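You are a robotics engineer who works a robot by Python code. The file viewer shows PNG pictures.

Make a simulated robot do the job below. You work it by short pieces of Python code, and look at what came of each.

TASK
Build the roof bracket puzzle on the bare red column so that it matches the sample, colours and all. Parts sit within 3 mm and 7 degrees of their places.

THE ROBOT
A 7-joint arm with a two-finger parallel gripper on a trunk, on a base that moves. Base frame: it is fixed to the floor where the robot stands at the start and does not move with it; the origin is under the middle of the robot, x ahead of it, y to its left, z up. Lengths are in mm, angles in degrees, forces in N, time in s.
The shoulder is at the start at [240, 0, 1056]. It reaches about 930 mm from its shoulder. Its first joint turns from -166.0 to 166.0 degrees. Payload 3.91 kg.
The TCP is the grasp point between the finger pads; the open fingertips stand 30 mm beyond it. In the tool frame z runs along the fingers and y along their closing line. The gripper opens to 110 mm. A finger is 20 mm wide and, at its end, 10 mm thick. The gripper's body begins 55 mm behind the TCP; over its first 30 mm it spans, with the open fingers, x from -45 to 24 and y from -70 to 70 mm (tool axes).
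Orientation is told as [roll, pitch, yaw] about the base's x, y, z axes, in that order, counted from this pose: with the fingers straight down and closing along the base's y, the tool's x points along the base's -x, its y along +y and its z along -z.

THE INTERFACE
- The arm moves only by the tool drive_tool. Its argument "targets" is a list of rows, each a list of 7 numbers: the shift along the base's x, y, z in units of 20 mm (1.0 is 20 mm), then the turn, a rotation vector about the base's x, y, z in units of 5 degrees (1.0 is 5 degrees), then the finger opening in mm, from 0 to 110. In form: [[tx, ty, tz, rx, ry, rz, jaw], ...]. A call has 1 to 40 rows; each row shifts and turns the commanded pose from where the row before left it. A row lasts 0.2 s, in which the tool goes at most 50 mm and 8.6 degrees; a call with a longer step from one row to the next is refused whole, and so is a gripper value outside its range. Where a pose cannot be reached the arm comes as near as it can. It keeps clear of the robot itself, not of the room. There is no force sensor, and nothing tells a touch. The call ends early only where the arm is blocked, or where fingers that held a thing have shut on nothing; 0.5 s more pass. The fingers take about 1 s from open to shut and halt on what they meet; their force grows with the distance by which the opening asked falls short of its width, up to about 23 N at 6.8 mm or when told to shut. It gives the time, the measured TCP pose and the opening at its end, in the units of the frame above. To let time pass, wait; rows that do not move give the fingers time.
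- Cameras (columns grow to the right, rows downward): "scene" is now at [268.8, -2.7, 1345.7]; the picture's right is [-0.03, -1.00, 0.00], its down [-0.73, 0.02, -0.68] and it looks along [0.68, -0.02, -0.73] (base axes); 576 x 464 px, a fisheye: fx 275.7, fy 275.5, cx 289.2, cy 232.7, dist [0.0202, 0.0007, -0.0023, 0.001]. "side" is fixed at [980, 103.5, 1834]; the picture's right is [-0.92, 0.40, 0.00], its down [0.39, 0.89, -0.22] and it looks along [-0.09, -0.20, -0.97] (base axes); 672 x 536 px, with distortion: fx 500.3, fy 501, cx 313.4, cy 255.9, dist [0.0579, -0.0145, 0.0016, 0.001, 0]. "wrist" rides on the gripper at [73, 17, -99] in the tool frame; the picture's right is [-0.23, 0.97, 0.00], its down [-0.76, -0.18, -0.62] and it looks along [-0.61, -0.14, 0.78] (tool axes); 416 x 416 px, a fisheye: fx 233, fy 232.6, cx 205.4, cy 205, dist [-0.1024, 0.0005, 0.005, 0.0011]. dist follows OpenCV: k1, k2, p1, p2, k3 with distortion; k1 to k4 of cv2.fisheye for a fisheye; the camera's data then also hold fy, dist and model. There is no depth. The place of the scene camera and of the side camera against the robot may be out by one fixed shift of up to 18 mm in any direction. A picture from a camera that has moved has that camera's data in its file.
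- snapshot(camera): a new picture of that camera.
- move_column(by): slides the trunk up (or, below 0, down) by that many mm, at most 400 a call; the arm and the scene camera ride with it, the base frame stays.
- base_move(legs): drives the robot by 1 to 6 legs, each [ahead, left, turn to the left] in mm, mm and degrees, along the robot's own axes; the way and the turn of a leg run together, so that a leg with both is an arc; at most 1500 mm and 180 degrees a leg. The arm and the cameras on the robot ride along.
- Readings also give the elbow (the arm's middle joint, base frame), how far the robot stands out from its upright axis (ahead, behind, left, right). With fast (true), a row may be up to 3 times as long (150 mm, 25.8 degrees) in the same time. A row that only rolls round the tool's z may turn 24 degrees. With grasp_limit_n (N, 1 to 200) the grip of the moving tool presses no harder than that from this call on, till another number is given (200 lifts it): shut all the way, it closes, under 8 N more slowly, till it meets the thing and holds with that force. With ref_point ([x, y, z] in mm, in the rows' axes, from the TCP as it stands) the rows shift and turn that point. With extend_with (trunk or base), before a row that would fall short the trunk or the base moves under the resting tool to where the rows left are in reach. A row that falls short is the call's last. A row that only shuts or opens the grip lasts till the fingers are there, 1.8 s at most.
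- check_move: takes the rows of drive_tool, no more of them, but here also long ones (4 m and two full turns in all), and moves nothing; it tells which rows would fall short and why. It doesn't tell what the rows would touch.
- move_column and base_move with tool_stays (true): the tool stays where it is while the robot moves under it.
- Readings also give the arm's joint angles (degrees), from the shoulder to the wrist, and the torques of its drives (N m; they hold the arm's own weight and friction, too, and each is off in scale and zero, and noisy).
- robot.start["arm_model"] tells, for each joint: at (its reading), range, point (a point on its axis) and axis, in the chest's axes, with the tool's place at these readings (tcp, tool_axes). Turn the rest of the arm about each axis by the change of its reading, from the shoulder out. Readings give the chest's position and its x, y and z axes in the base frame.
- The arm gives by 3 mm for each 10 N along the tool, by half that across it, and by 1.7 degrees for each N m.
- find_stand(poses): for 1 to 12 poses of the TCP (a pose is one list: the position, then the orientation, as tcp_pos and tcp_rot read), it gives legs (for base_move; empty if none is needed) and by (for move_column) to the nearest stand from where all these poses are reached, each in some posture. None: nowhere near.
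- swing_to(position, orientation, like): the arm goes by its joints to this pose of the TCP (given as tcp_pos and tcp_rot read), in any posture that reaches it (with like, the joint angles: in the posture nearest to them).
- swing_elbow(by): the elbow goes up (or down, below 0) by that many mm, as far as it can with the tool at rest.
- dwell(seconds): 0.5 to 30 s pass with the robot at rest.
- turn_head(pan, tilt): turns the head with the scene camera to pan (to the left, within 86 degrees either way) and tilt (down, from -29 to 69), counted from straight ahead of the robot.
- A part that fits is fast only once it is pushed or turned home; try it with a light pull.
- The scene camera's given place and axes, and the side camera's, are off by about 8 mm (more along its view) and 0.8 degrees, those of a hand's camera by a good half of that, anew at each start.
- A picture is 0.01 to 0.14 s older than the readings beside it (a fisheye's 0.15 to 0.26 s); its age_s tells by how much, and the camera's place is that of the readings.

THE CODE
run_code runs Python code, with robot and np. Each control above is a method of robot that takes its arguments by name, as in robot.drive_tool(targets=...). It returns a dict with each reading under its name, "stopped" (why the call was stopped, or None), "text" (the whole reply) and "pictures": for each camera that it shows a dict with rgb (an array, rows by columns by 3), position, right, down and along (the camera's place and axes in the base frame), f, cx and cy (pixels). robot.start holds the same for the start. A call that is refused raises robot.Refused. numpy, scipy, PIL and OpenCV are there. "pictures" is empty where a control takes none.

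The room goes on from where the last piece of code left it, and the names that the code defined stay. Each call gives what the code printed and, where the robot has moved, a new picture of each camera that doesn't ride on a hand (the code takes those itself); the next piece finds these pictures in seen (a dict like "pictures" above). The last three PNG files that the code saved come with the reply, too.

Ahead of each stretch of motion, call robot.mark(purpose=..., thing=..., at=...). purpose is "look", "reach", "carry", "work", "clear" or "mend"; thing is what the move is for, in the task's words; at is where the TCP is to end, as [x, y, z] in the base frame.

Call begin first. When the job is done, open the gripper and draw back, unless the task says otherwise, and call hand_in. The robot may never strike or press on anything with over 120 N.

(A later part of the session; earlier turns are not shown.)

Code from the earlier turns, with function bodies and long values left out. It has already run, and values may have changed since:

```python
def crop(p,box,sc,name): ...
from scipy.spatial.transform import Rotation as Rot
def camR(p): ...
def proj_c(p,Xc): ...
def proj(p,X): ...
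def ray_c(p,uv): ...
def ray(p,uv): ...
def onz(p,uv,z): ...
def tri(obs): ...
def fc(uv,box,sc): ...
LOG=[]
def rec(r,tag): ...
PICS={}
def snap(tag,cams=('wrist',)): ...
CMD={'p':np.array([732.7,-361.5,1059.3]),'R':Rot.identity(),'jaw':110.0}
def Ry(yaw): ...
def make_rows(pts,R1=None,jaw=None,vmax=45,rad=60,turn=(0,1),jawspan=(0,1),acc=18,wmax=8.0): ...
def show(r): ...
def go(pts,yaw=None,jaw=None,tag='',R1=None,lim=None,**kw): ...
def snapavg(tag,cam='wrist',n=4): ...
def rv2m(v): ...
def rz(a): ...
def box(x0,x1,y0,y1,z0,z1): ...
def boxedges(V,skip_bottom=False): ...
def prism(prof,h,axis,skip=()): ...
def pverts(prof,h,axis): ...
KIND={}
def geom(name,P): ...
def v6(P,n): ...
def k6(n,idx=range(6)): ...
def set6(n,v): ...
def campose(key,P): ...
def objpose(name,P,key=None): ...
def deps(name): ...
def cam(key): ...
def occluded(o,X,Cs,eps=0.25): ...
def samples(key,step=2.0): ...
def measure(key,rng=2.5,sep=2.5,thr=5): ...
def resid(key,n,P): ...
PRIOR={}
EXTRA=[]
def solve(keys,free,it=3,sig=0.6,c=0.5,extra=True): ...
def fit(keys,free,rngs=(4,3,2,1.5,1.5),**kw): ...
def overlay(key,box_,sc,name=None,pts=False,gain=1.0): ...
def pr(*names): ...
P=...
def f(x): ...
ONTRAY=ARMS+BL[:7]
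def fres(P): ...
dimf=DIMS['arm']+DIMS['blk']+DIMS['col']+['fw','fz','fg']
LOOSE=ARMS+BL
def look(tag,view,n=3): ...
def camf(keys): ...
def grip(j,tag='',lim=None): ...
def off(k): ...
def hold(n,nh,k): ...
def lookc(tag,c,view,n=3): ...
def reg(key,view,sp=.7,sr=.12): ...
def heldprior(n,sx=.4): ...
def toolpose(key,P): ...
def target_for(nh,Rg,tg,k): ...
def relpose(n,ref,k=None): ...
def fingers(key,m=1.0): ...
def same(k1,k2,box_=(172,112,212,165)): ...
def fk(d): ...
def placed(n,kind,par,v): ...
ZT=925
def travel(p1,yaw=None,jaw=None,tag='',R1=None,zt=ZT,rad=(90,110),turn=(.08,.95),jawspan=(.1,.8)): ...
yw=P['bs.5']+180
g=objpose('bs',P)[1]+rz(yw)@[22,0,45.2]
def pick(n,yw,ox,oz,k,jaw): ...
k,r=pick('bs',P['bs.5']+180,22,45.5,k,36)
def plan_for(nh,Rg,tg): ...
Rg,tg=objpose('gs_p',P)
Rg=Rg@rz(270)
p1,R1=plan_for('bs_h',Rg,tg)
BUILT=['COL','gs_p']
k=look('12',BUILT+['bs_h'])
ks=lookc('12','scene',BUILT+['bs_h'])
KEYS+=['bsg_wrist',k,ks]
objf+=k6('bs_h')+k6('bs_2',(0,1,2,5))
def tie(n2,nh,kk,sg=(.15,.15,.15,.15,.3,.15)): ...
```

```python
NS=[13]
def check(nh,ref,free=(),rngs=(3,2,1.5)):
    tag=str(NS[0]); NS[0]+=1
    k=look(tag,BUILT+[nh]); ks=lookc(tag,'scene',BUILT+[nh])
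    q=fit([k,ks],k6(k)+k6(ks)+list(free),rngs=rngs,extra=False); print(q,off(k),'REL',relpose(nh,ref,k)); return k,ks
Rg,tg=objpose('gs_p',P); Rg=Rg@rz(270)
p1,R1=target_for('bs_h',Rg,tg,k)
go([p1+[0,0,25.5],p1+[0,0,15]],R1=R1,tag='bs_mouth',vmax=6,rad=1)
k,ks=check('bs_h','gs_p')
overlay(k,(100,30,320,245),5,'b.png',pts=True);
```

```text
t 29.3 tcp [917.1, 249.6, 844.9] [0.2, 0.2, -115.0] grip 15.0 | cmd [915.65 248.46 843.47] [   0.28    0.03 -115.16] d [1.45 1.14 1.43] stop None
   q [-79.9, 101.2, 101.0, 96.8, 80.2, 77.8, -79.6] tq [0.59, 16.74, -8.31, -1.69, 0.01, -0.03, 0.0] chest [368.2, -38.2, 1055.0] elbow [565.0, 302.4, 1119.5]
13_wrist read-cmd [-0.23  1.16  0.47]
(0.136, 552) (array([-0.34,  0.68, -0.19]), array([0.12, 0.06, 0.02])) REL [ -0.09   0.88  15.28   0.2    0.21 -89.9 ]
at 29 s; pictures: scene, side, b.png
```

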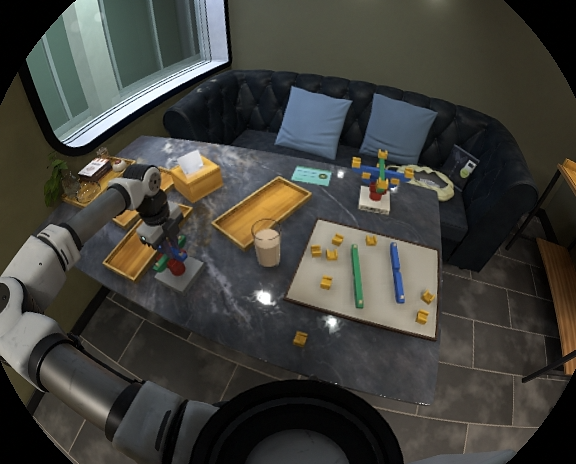

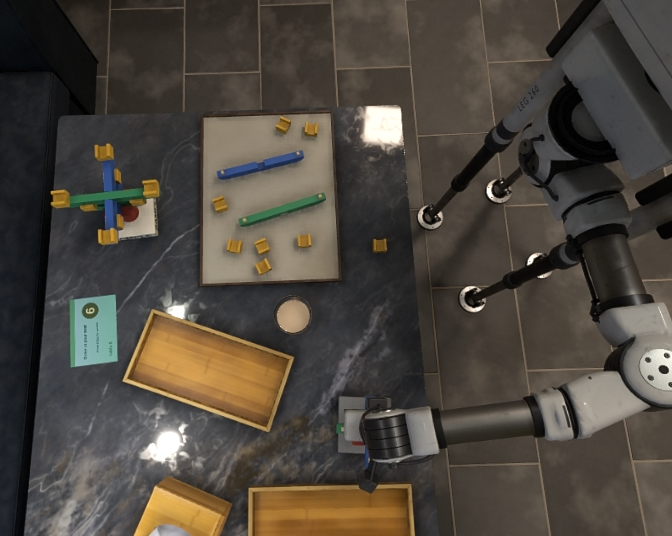

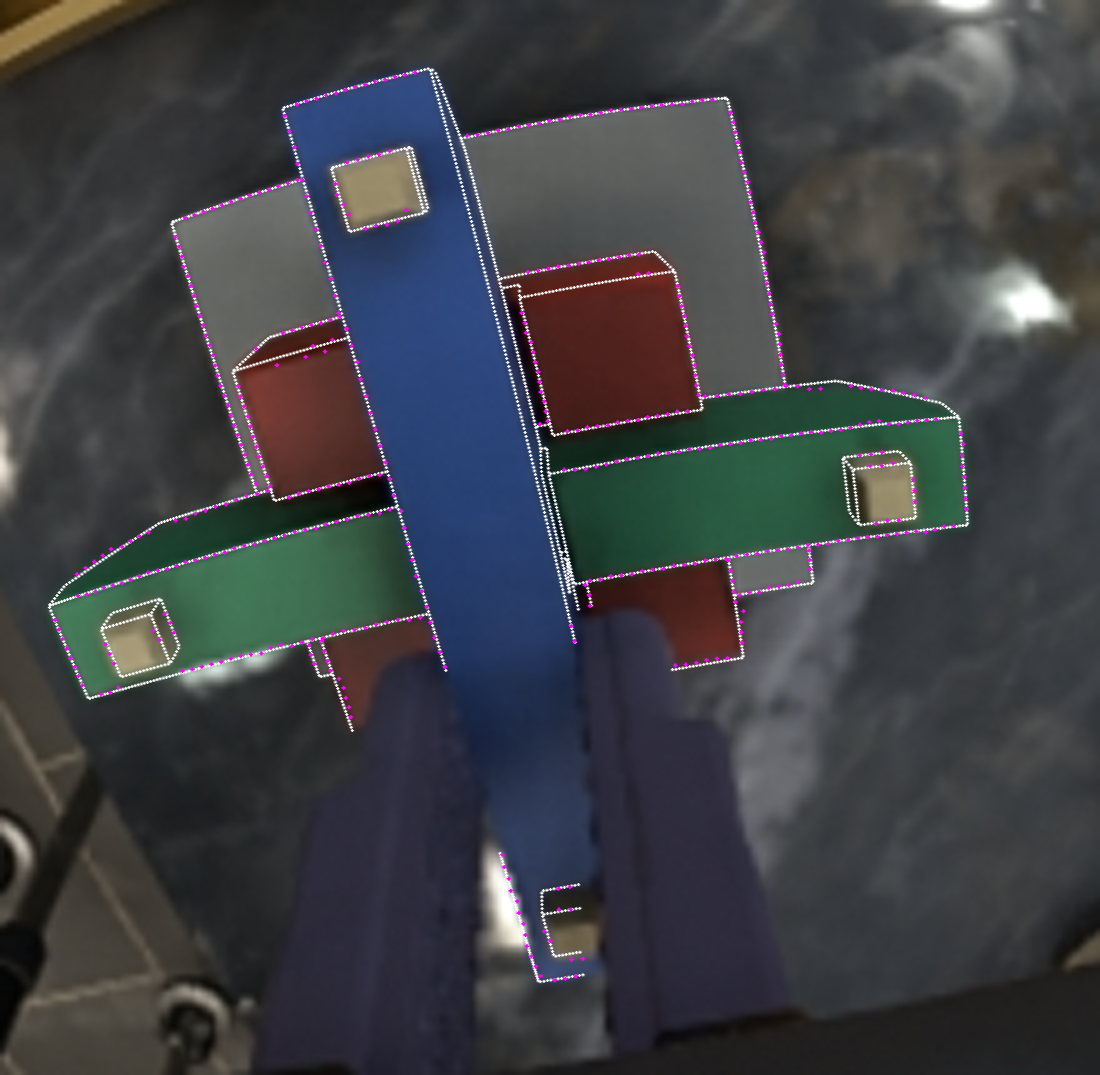

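```python
def step_to(nh,ref,k,h,h0=None,xy=(0,0),tag='',gain=1.0,vmax=5):
    rel=relpose(nh,ref,k); R0=(objpose(ref,P) if isinstance(ref,str) else ref)[0]
    d=R0@[gain*(xy[0]-rel[0]),gain*(xy[1]-rel[1]),0]; p1=CMD['p']+d+[0,0,h-rel[2]]
    if h0 is None: return go([p1],tag=tag,vmax=vmax)
    p0=CMD['p']+d+[0,0,h0-rel[2]]; n=int(np.ceil(abs(h0-h)/vmax))
    rows=[[*map(float,(p0-CMD['p'])/20),0,0,0,CMD['jaw']]]+[[*map(float,(p1-p0)/20/n),0,0,0,CMD['jaw']]]*n
    r=robot.drive_tool(targets=rows); CMD['p']=p1; dd=rec(r,tag); dd['cmd']=dict(CMD); show(r)
    if r['stopped']: raise RuntimeError(r['text'])
    return r
step_to('bs_h','gs_p',k,10.5,h0=14,tag='bs_in',vmax=2)
k,ks=check('bs_h','gs_p'); print(same('12_wrist',k,(164,56,188,80)))
overlay(k,(100,30,320,245),5,'b.png',pts=True);
```

```text
t 30.2 tcp [915.1, 248.4, 839.6] [0.1, 0.2, -115.0] grip 15.0 | cmd [915.35 247.63 838.69] [   0.28    0.03 -115.16] d [-0.25  0.77  0.91] stop None
   q [-79.8, 100.9, 101.3, 96.8, 80.5, 77.5, -79.8] tq [0.52, 16.44, -7.54, -1.45, 0.11, -0.22, -0.15] chest [368.2, -38.2, 1055.0] elbow [563.2, 306.1, 1116.0]
14_wrist read-cmd [-0.16  0.67  0.59]
(0.134, 517) (array([0.02, 0.21, 1.2 ]), array([0.17, 0.05, 0.01])) REL [  0.52  -0.24  11.91   0.19   0.25 -89.91]
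(0.995, array([-0.13,  0.05], dtype=float32))
at 30 s; pictures: scene, side, b.png
```

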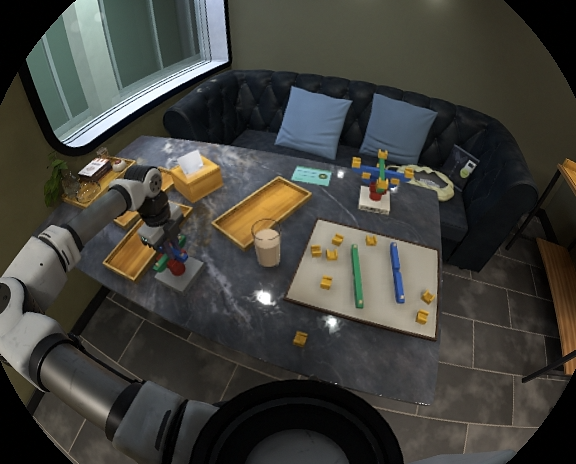

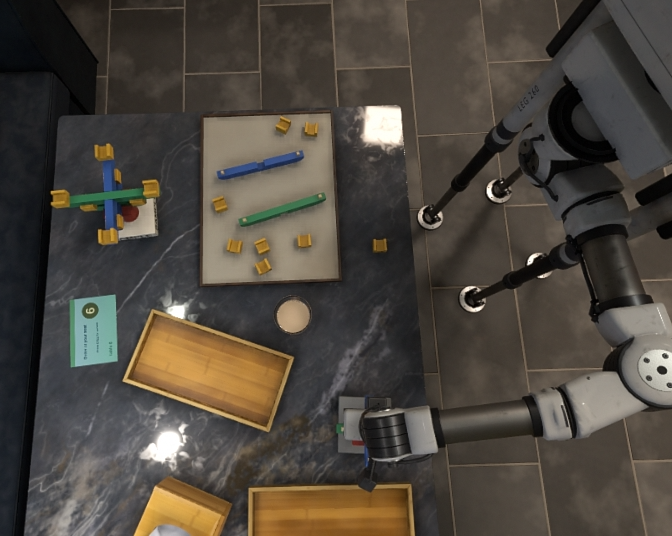

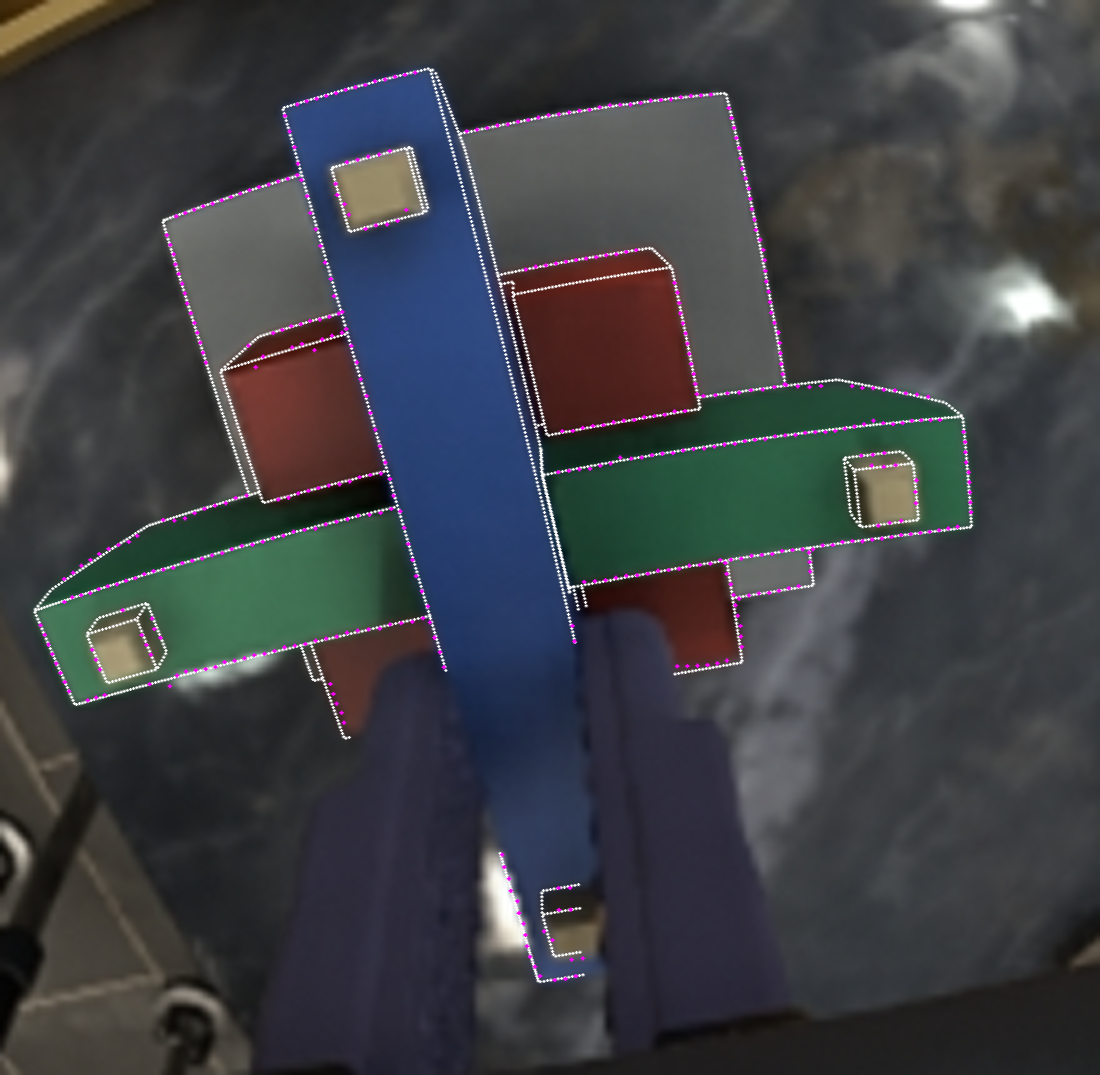

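```python
def steps(ds,R0=np.eye(3),tag=''):
    rows=[[*map(float,R0@np.array(d,float)/20),0,0,0,CMD['jaw']] for d in ds]
    r=robot.drive_tool(targets=rows); CMD['p']=CMD['p']+R0@np.sum(ds,0); dd=rec(r,tag); dd['cmd']=dict(CMD); show(r)
    if r['stopped']: raise RuntimeError(r['text'])
    return r
Rc_=objpose('COL',P)[0]
steps([[-.6,.1,1.1],[0,0,-.5],[0,0,-1.2]],Rc_,'bs_in2')
k,ks=check('bs_h','gs_p'); print(same('12_wrist',k,(164,56,188,80)))
```

```text
t 31.0 tcp [914.9, 247.3, 839.0] [0.2, 0.2, -115.1] grip 15.0 | cmd [914.85 247.98 838.09] [   0.28    0.03 -115.16] d [ 0.05 -0.68  0.91] stop None
   q [-79.9, 100.8, 101.4, 97.0, 80.6, 77.3, -79.9] tq [0.24, 16.0, -8.11, -1.71, 0.05, 0.1, -0.06] chest [368.2, -38.2, 1055.0] elbow [565.7, 304.0, 1116.4]
15_wrist read-cmd [-0.98 -0.65  0.47]
(0.143, 536) (array([-0.15,  0.07,  0.56]), array([ 0.12,  0.  , -0.15])) REL [ -0.07  -0.35  10.67   0.24   0.23 -90.08]
(0.994, array([-0.14,  0.08], dtype=float32))
at 31 s; pictures: scene, side
```

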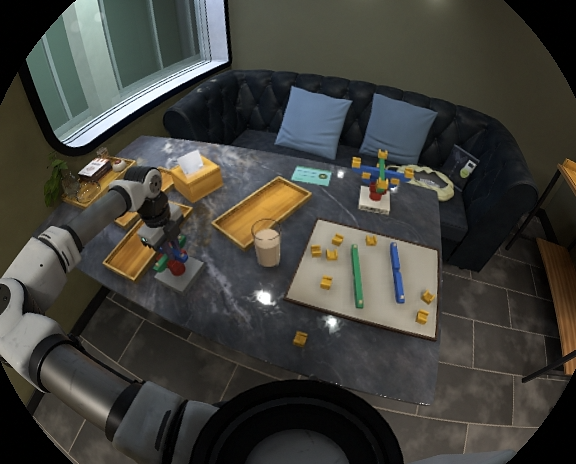

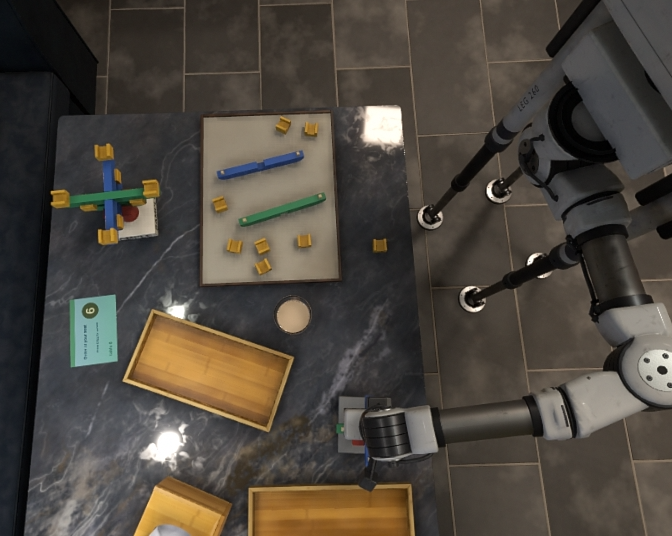

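```python
steps([[0,0,-2.5],[.1,.15,-3.5],[.1,.15,-3],[0,.1,-2]],Rc_,'bs_seat')
k,ks=check('bs_h','COL',free=k6('gs_p',(0,1,5))); print(same('12_wrist',k,(164,56,188,80))); pr('gs_p')
overlay(k,(80,30,320,245),4,'b.png',pts=True);
```

```text
t 32.0 tcp [915.9, 247.9, 829.1] [0.2, 0.2, -115.1] grip 15.0 | cmd [915.21 248.25 827.09] [   0.28    0.03 -115.16] d [ 0.69 -0.35  2.01] stop None
   q [-79.7, 100.1, 102.2, 96.9, 81.4, 76.6, -80.0] tq [1.03, 14.78, -6.97, -1.68, 0.06, -0.02, -0.09] chest [368.1, -38.2, 1055.0] elbow [565.6, 307.4, 1112.6]
16_wrist read-cmd [-0.42 -1.05  1.42]
(0.146, 523) (array([-0.4 , -0.25,  1.81]), array([ 0.16,  0.03, -0.09])) REL [ -0.29  -0.76   0.93   0.21   0.25 -90.08]
(0.989, array([-0.16,  0.11], dtype=float32))
gs_p [-0.25 -0.49  0.01  0.   -0.   -0.08] sd [0.12 0.08 0.05 0.05 0.05 0.1 ]
at 32 s; pictures: scene, side, b.png
```

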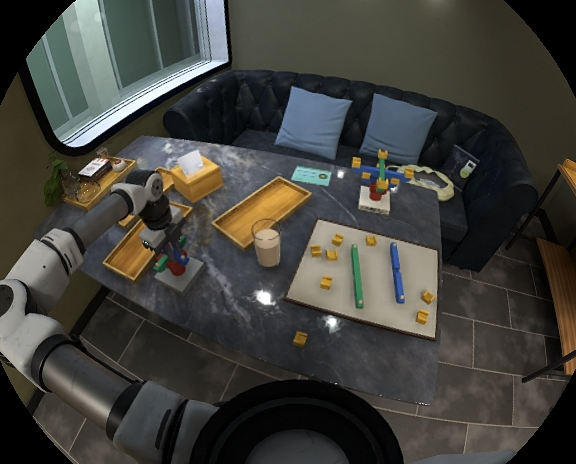

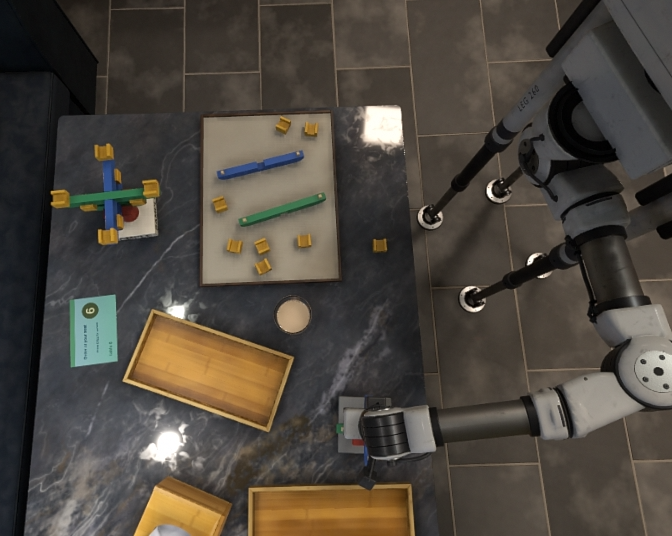

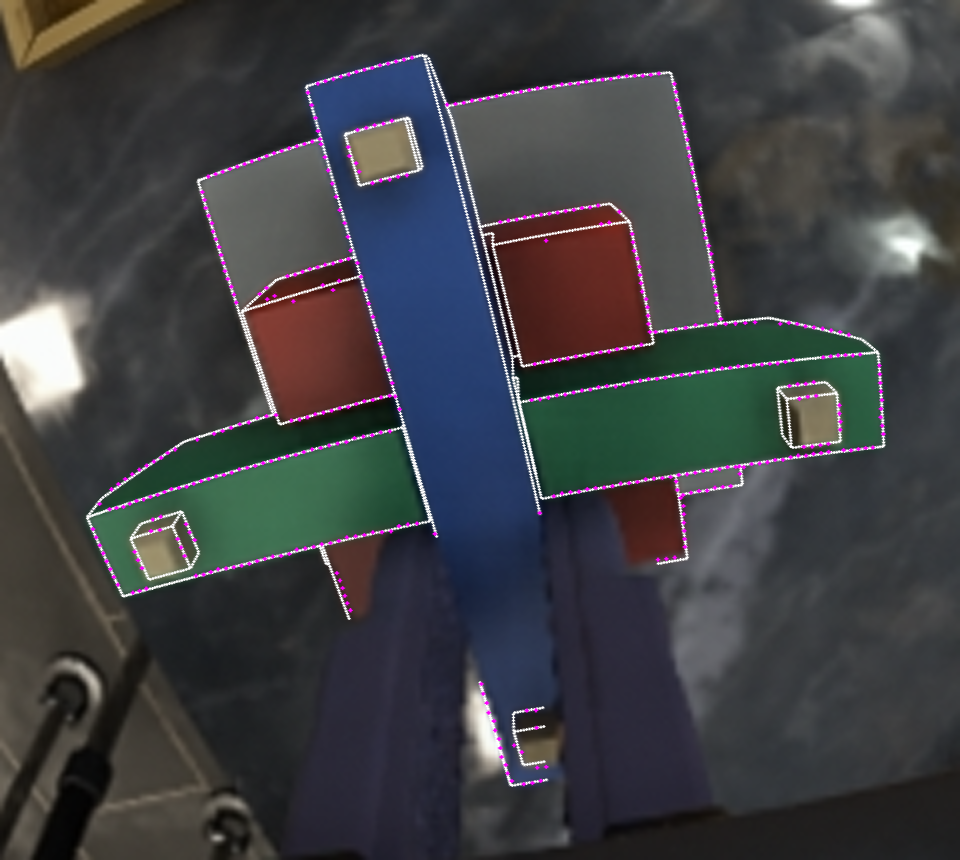

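```python
def release(nh,npl,par,v,jaw):
    robot.mark(purpose='clear',thing=THING[0],at=list(CMD['p']))
    grip(jaw,npl+'_rel'); placed(npl,KIND[nh],par,v); BUILT.append(npl)
    tag=str(NS[0]); NS[0]+=1
    k=look(tag,BUILT); ks=lookc(tag,'scene',BUILT)
    print(fit([k,ks],k6(k)+k6(ks)+k6(npl),rngs=(3,2,1.5),extra=False)); print(off(k)); pr(npl); return k,ks
THING=['short blue arm']
k,ks=release('bs_h','bs_p','COL',[0,0,0,0,0,90],36)
overlay(k,(80,30,320,245),4,'a.png',pts=True)
assert abs(P['bs_p.2'])<1.5
KEYS+=[k,ks]; objf+=k6('bs_p'); PRIOR['bs_p.3']=(0,.05); PRIOR['bs_p.4']=(0,.05)
THING=['yellow block']
yw=P['B7.5']+180; g=objpose('B7',P)[1]+[0,0,34]
robot.mark(purpose='reach',thing=THING[0],at=list(g))
p0=CMD['p']; pts=[[p0[0],p0[1],885],[g[0],g[1],850],g+[0,0,32]]
rows,_,_,_,X=make_rows(pts,Ry(yw),48,rad=[35,70],turn=(.1,.9),jawspan=(.1,.8)); print(X,robot.check_move(targets=rows)['text'])
go(pts,yw,48,'B7_hover',rad=[35,70],turn=(.1,.9),jawspan=(.1,.8))
k=look('B7a',LOOSE); overlay(k,(60,0,400,260),3,'b.png');
```

```text
t 32.8 tcp [915.2, 247.4, 828.0] [0.1, 0.2, -115.1] grip 35.8 | cmd [915.21 248.25 827.09] [   0.28    0.03 -115.16] d [-0.01 -0.85  0.91] stop None
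   q [-79.6, 100.0, 102.3, 96.9, 81.5, 76.6, -80.0] tq [-0.25, 16.55, -7.87, -1.47, 0.06, 0.06, -0.05] chest [368.2, -38.2, 1055.0] elbow [565.7, 308.7, 1110.5]
17_wrist read-cmd [-0.84 -0.83  0.27]
(0.142, 598)
(array([-0.22, -0.47,  0.02]), array([ 0.18,  0.09, -0.11]))
bs_p [-0.22 -0.8  -0.29  0.    0.24 90.09] sd [0.14 0.14 0.34 0.28 0.33 0.11]
[[915.21 248.25 827.09]
 [915.21 248.25 839.36]
 [913.34 245.1  868.63]
 [893.63 211.7  880.97]
 [871.45 174.13 876.83]
 [849.28 136.57 872.7 ]
 [827.1   99.01 868.56]
 [804.93  61.44 864.42]
 [782.76  23.88 860.28]
 [760.59 -13.67 856.01]
 [740.04 -48.48 840.53]
 [728.91 -67.34 803.63]
 [727.68 -69.42 775.76]
 [727.68 -69.42 765.25]] would fall short: row 11 (row 11: joint 4 at its end (1 is at the shoulder); short by 43.0 mm and 0.0 degrees; another posture of the arm reaches the last pose; with extend_with the robot looks for a place from which the rows are in reach)
t 35.4 tcp [741.7, -49.5, 842.5] [-0.3, 0.2, -111.1] grip 48.0 | cmd [727.68 -69.42 765.25] [   0.      0.   -110.87] d [14.02 19.92 77.25] stop None
   q [-69.4, 108.2, 97.8, 146.7, 85.9, 70.9, -144.1] tq [-0.13, 10.22, -5.81, -1.52, 0.02, -0.05, -0.02] chest [368.8, -39.6, 1055.0] elbow [624.0, 270.6, 1167.9]
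B7a_wrist read-cmd [13.58 20.44 76.43]
at 35 s; pictures: scene, side, a.png, b.png
```

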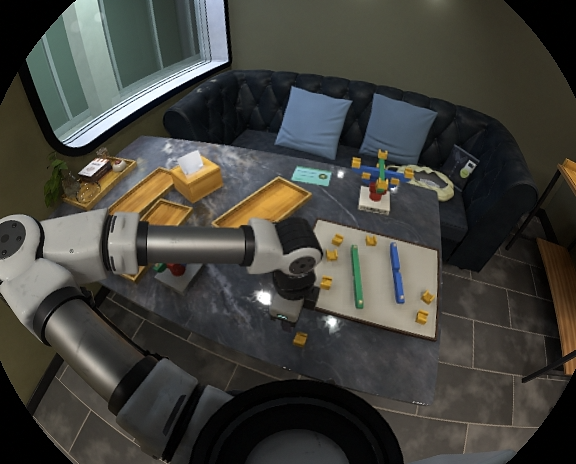

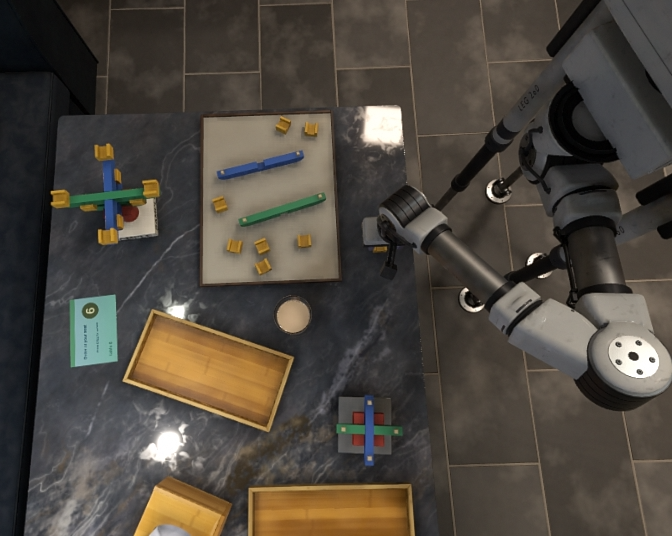

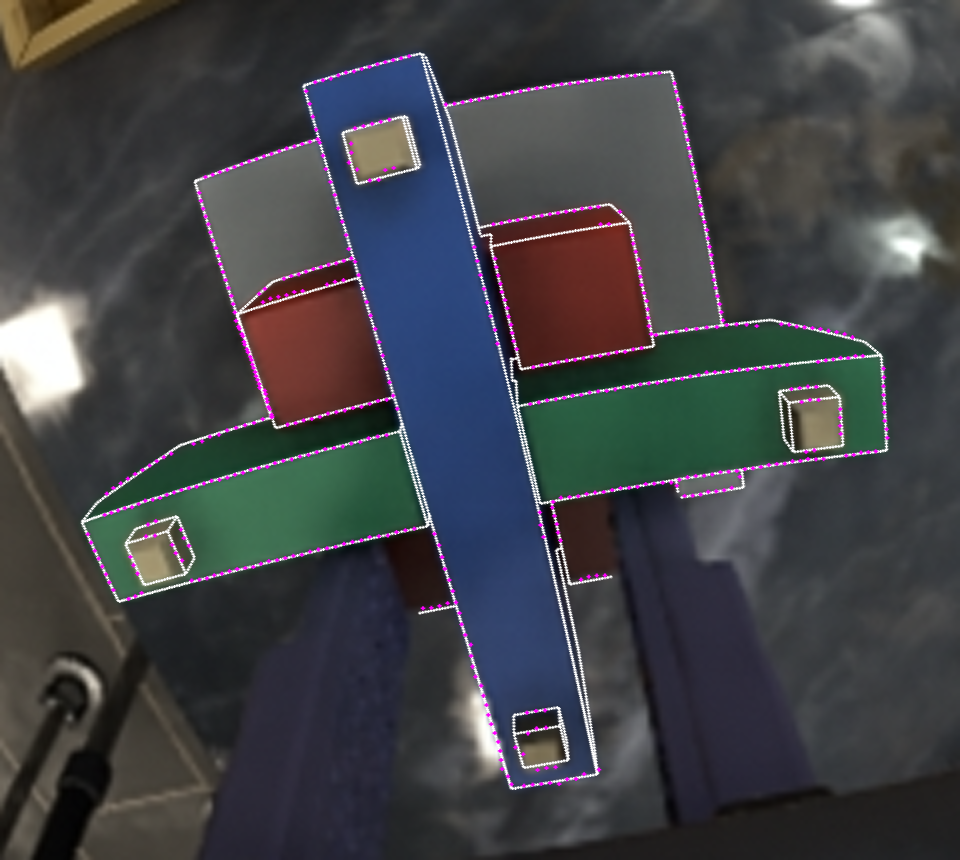

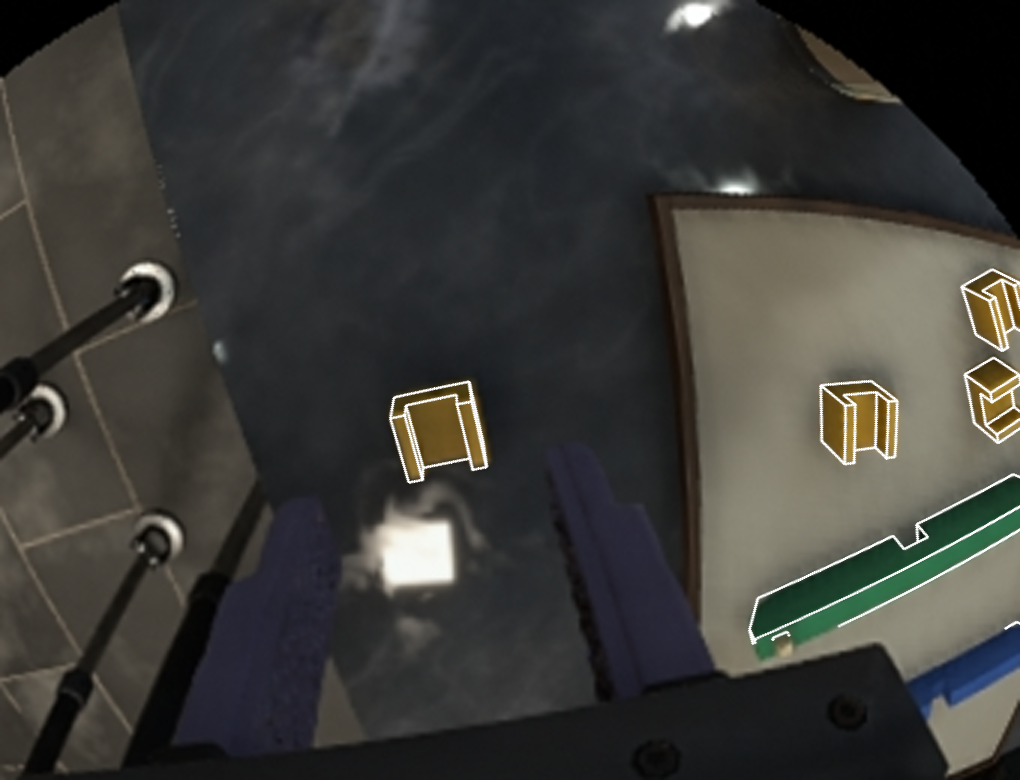

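```python
print(LOG[-1])
CMD['p']=np.array([741.3,-49,841.5]); PICS[k]['cmd']=dict(CMD)
print(fit([k],k6(k)+k6('B7',(0,1,2,5)),rngs=(4,3,2),extra=False)); KEYS.append(k)
print(fit(KEYS,objf+camf(KEYS)+dimf,rngs=(2,1.5))); pr('he','B7','blk','gs_p','bs_p','COL'); print(off(k))
yw=P['B7.5']+180; g=objpose('B7',P)[1]+[0,0,34]
pts=[[741,-63,800],g+[1,0,27]]
rows,_,_,_,X=make_rows(pts,Ry(yw),48,rad=30); print(X,robot.check_move(targets=rows+[[-.05,0,-.7,0,0,0,48],[0,0,-.65,0,0,0,48]])['text'])
```

```text
{'stopped': None, 'clock': 35.4, 'tcp_pos': [741.7, -49.5, 842.5], 'tcp_rot': [-0.3, 0.2, -111.1], 'grip_width': 48.0, 'joint angles': [-69.4, 108.2, 97.8, 146.7, 85.9, 70.9, -144.1], 'joint torques': [-0.13, 10.22, -5.81, -1.52, 0.02, -0.05, -0.02], 'elbow': [624.0, 270.6, 1167.9], 'out of reach, approached as far as the arm can': 'row 11 (row 11: joint 4 at its end (1 is at the shoulder); short by 44.0 mm and 0.0 degrees)', "joints allow a turn about the tool's z of": [310.0, -30.0], 'trunk travel left (down, up)': [-571.0, 112.0], 'robot x, y, heading': [223.7, -39.9, 0.0], 'stands out': [580.0, 340.0, 380.0, 340.0], 'chest position': [368.8, -39.6, 1055.0], 'chest axes': [[1.0, 0.0018, 0.0001], [-0.0018, 1.0, -0.0001], [-0.0001, 0.0001, 1.0]], 'head pan, tilt': [-1.6, 47.3], 'tag': 'B7_hover', 'cmd': {'p': array([727.68, -69.42, 765.25]), 'R': Rotation.from_matrix(array([[-0.36,  0.93,  0.  ],
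                            [-0.93, -0.36,  0.  ],
                            [ 0.  ,  0.  ,  1.  ]])), 'jaw': 48}}
(0.13, 289)
(0.121, 7336)
he [ 0.68 -0.87 -3.78 -0.19 -0.11 -0.35] sd [0.23 0.17 0.32 0.04 0.05 0.08]
B7 [728.64 -69.28 698.34   0.     0.    69.27] sd [0.46 0.45 0.87 0.   0.   1.09]
{'bl': (26.14, 0.11), 'bw': (28.7, 0.12), 'bh': (21.44, 0.12), 'bf': (11.71, 0.12), 'bg': (18.35, 0.12)}
gs_p [-0.29 -0.44  0.01  0.   -0.01 -0.06] sd [0.08 0.09 0.05 0.05 0.05 0.07]
bs_p [-0.14 -0.72 -0.04  0.    0.   90.04] sd [0.11 0.12 0.27 0.05 0.05 0.11]
COL [924.48 267.59 783.09   0.     0.   -25.41] sd [0.3  0.28 0.42 0.   0.   0.13]
(array([ 0.09, -0.34, -0.04]), array([ 0.33,  0.28, -0.44]))
[[741.3  -49.   841.5 ]
 [741.24 -51.71 833.47]
 [740.59 -57.98 813.87]
 [736.32 -65.06 784.78]
 [731.57 -68.21 766.27]
 [729.64 -69.28 759.34]] every row is in reach
at 35 s; pictures: scene, side
```

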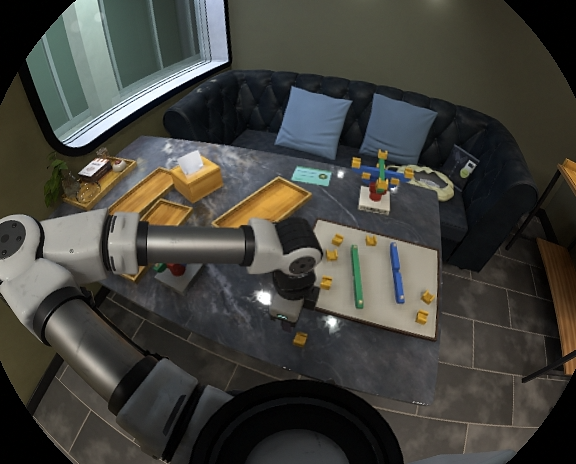

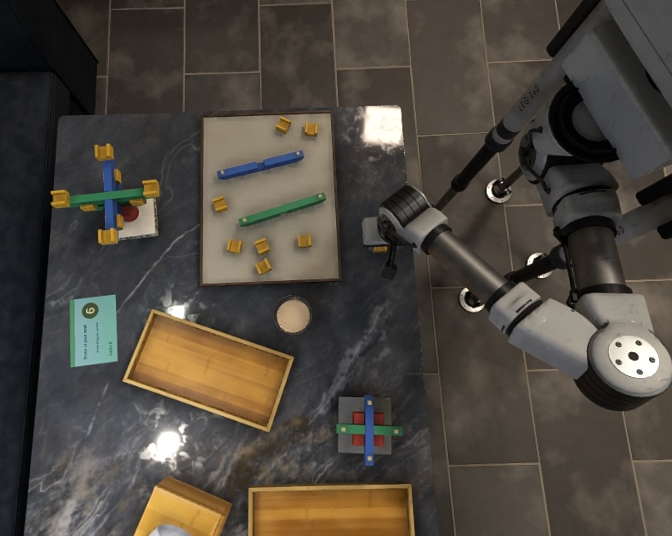

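```python
def go(pts,yaw=None,jaw=None,tag='',R1=None,lim=None,**kw):
    if yaw is not None: R1=Ry(yaw)
    rows,p1,R1,j1,X=make_rows(pts,R1,jaw,**kw)
    c=robot.check_move(targets=rows)['text']
    if not c.startswith('every row'): raise RuntimeError(c)
    args={} if lim is None else {'grasp_limit_n':lim}
    r=robot.drive_tool(targets=rows,**args)
    CMD.update(p=p1,R=R1,jaw=j1); d=rec(r,tag); d['cmd']=dict(CMD); show(r)
    if r['stopped'] or 'out of reach' in r['text']: print(r['text']); raise RuntimeError('stopped')
    return r
go(pts,yw,48,'B7_hover2',rad=30)
k=look('B7b',LOOSE); KEYS.append(k)
print(fit([k],k6(k),rngs=(4,3,2),extra=False))
print(fit(KEYS,objf+camf(KEYS)+dimf,rngs=(2,1.5))); pr('he','B7','blk'); print(off(k))
overlay(k,(60,0,416,260),3,'a.png'); crop(PICS[k],(160,120,260,220),9,'b.png');
```

```text
t 36.8 tcp [729.8, -68.4, 760.1] [-0.3, 0.1, -111.2] grip 48.0 | cmd [729.64 -69.28 759.34] [   0.      0.   -110.73] d [0.16 0.88 0.76] stop None
   q [-60.8, 100.9, 114.0, 145.9, 103.8, 67.8, -154.1] tq [0.45, 11.3, -5.34, 1.18, 0.07, 0.12, -0.06] chest [368.9, -39.7, 1055.0] elbow [669.2, 253.9, 1108.6]
B7b_wrist read-cmd [-0.51  0.07  0.52]
(0.146, 188)
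(0.122, 7523)
he [ 0.72 -0.89 -3.82 -0.19 -0.11 -0.37] sd [0.23 0.17 0.32 0.04 0.05 0.08]
B7 [728.44 -69.54 698.55   0.     0.    67.68] sd [0.38 0.39 0.68 0.   0.   0.46]
{'bl': (26.13, 0.1), 'bw': (28.69, 0.11), 'bh': (21.41, 0.11), 'bf': (11.72, 0.11), 'bg': (18.35, 0.11)}
(array([0.21, 0.69, 1.02]), array([ 0.17,  0.19, -0.48]))
at 37 s; pictures: scene, side, a.png, b.png
```

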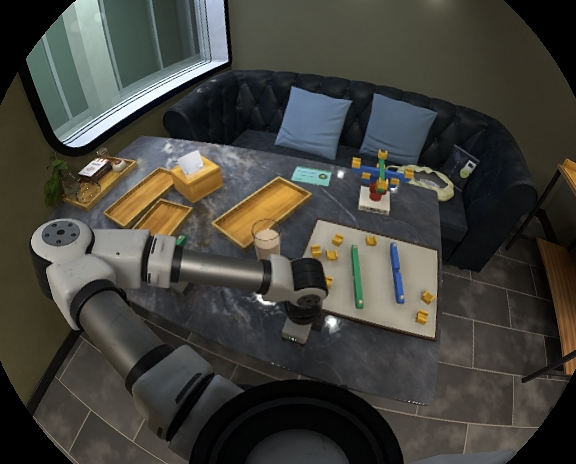

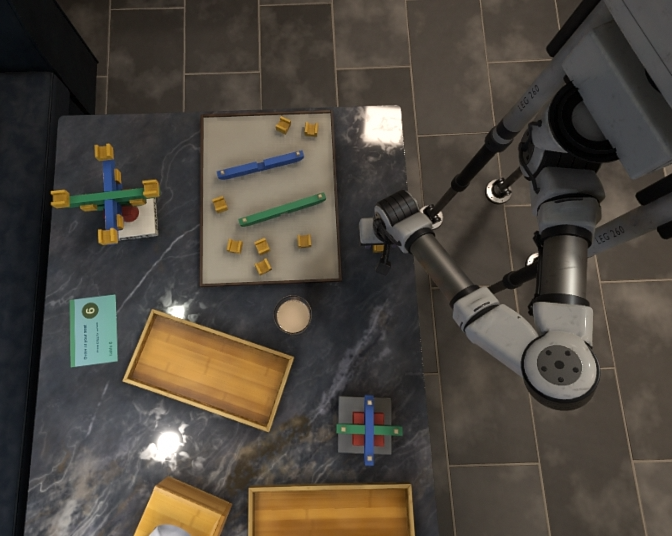

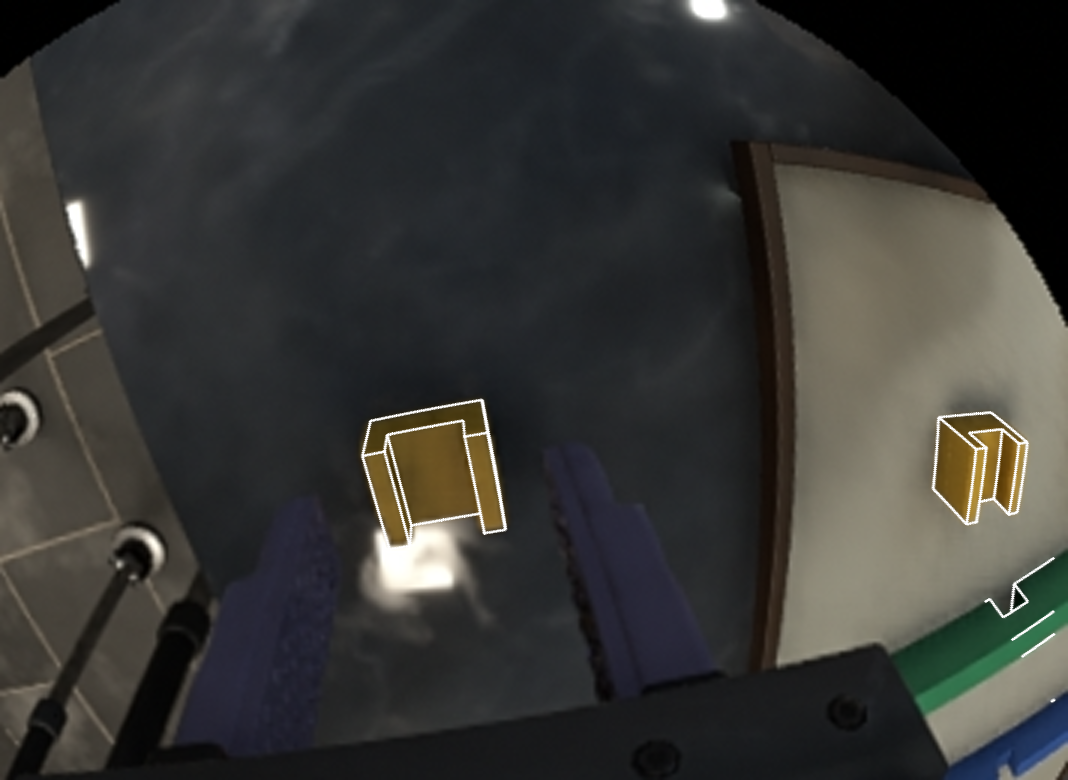

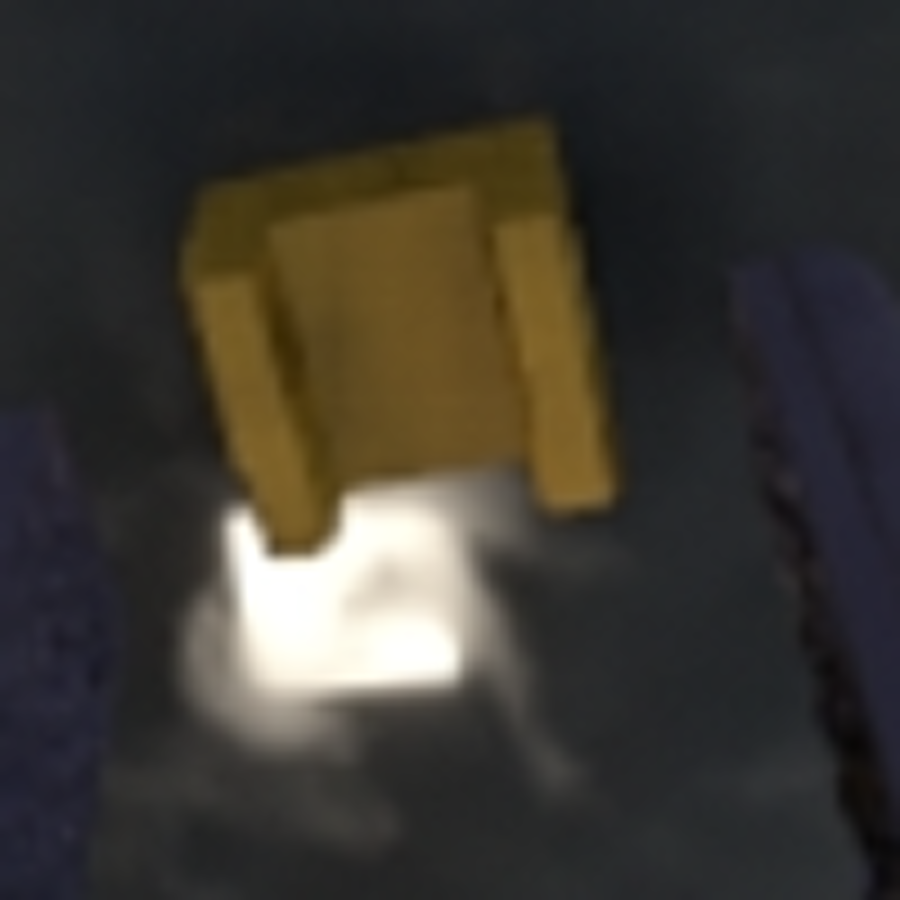

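```python
k,r=pick('B7',P['B7.5']+180+.4,0,33.5,k,48)
overlay(k,(150,110,280,240),7,'a.png',gain=1.5)
assert 25<r['grip_width']<31
def peg(arm,sg):
    R,t=objpose(arm,P); return R,t+R@[sg*P['ps' if arm[1]=='s' else 'pl'],0,P['ah']]
Rg,tg=peg('bs_p',-1); p1,R1=plan_for('B7_h',Rg@rz(180),tg); print(p1)
robot.mark(purpose='carry',thing=THING[0],at=list(p1))
go([CMD['p']+[1,0,50],[790,10,885],[p1[0],p1[1],890],p1+[0,0,9]],R1=R1,tag='B7_carry',rad=[35,60,35])
k,ks=check('B7_h',peg('bs_p',-1),rngs=(4,3,2,1.5))
overlay(k,(80,20,340,245),4,'b.png',pts=True); crop(np.clip(PICS[k]['rgb']*1.4,0,255).astype(np.uint8),(160,120,260,220),9,'c.png');
```

```text
t 38.0 tcp [727.0, -69.0, 732.6] [-0.3, 0.1, -112.2] grip 48.0 | cmd [728.23 -70.23 731.03] [   0.      0.   -111.92] d [-1.23  1.23  1.57] stop None
   q [-59.2, 98.0, 119.0, 144.2, 109.3, 67.1, -154.5] tq [-0.24, 11.86, -4.97, 2.27, 0.05, 0.0, 0.03] chest [368.9, -39.7, 1055.0] elbow [676.2, 252.0, 1088.8]
t 39.0 tcp [726.9, -68.9, 732.6] [-0.3, 0.1, -112.2] grip 29.7 | cmd [728.23 -70.23 731.03] [   0.      0.   -111.92] d [-1.33  1.33  1.57] stop None
   q [-59.3, 98.0, 119.0, 144.2, 109.3, 67.0, -154.5] tq [0.77, 10.97, -5.5, 1.78, -0.03, 0.06, -0.04] chest [368.9, -39.7, 1055.0] elbow [676.2, 252.0, 1088.8]
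B7g_wrist read-cmd [-0.84  1.26  0.87]
(0.159, 161)
moved [0.09 0.95 0.   0.   0.   0.25] (array([-0.89,  1.14,  0.34]), array([ 0.23,  0.3 , -0.38]))
B7_h [ -0.04   0.45 -32.82   0.     0.     0.23] sd [0 0 0 0 0 0]
[902.17 221.9  839.61]
t 42.0 tcp [902.6, 222.0, 850.3] [-0.1, 0.1, -115.7] grip 29.7 | cmd [902.17 221.9  848.61] [  -0.     -0.   -115.59] d [0.43 0.1  1.69] stop None
   q [-81.0, 100.8, 99.0, 102.1, 81.3, 79.2, -83.7] tq [0.49, 15.86, -7.84, -1.13, 0.11, -0.05, -0.06] chest [368.5, -39.4, 1053.6] elbow [560.3, 307.5, 1116.4]
18_wrist read-cmd [0.81 0.02 1.06]
(0.135, 573) (array([0.64, 0.57, 2.92]), array([ 0.14,  0.24, -0.09])) REL [  0.81  -0.18  11.92  -0.27   0.02 179.91]
at 42 s; pictures: scene, side, a.png, b.png, c.png
```

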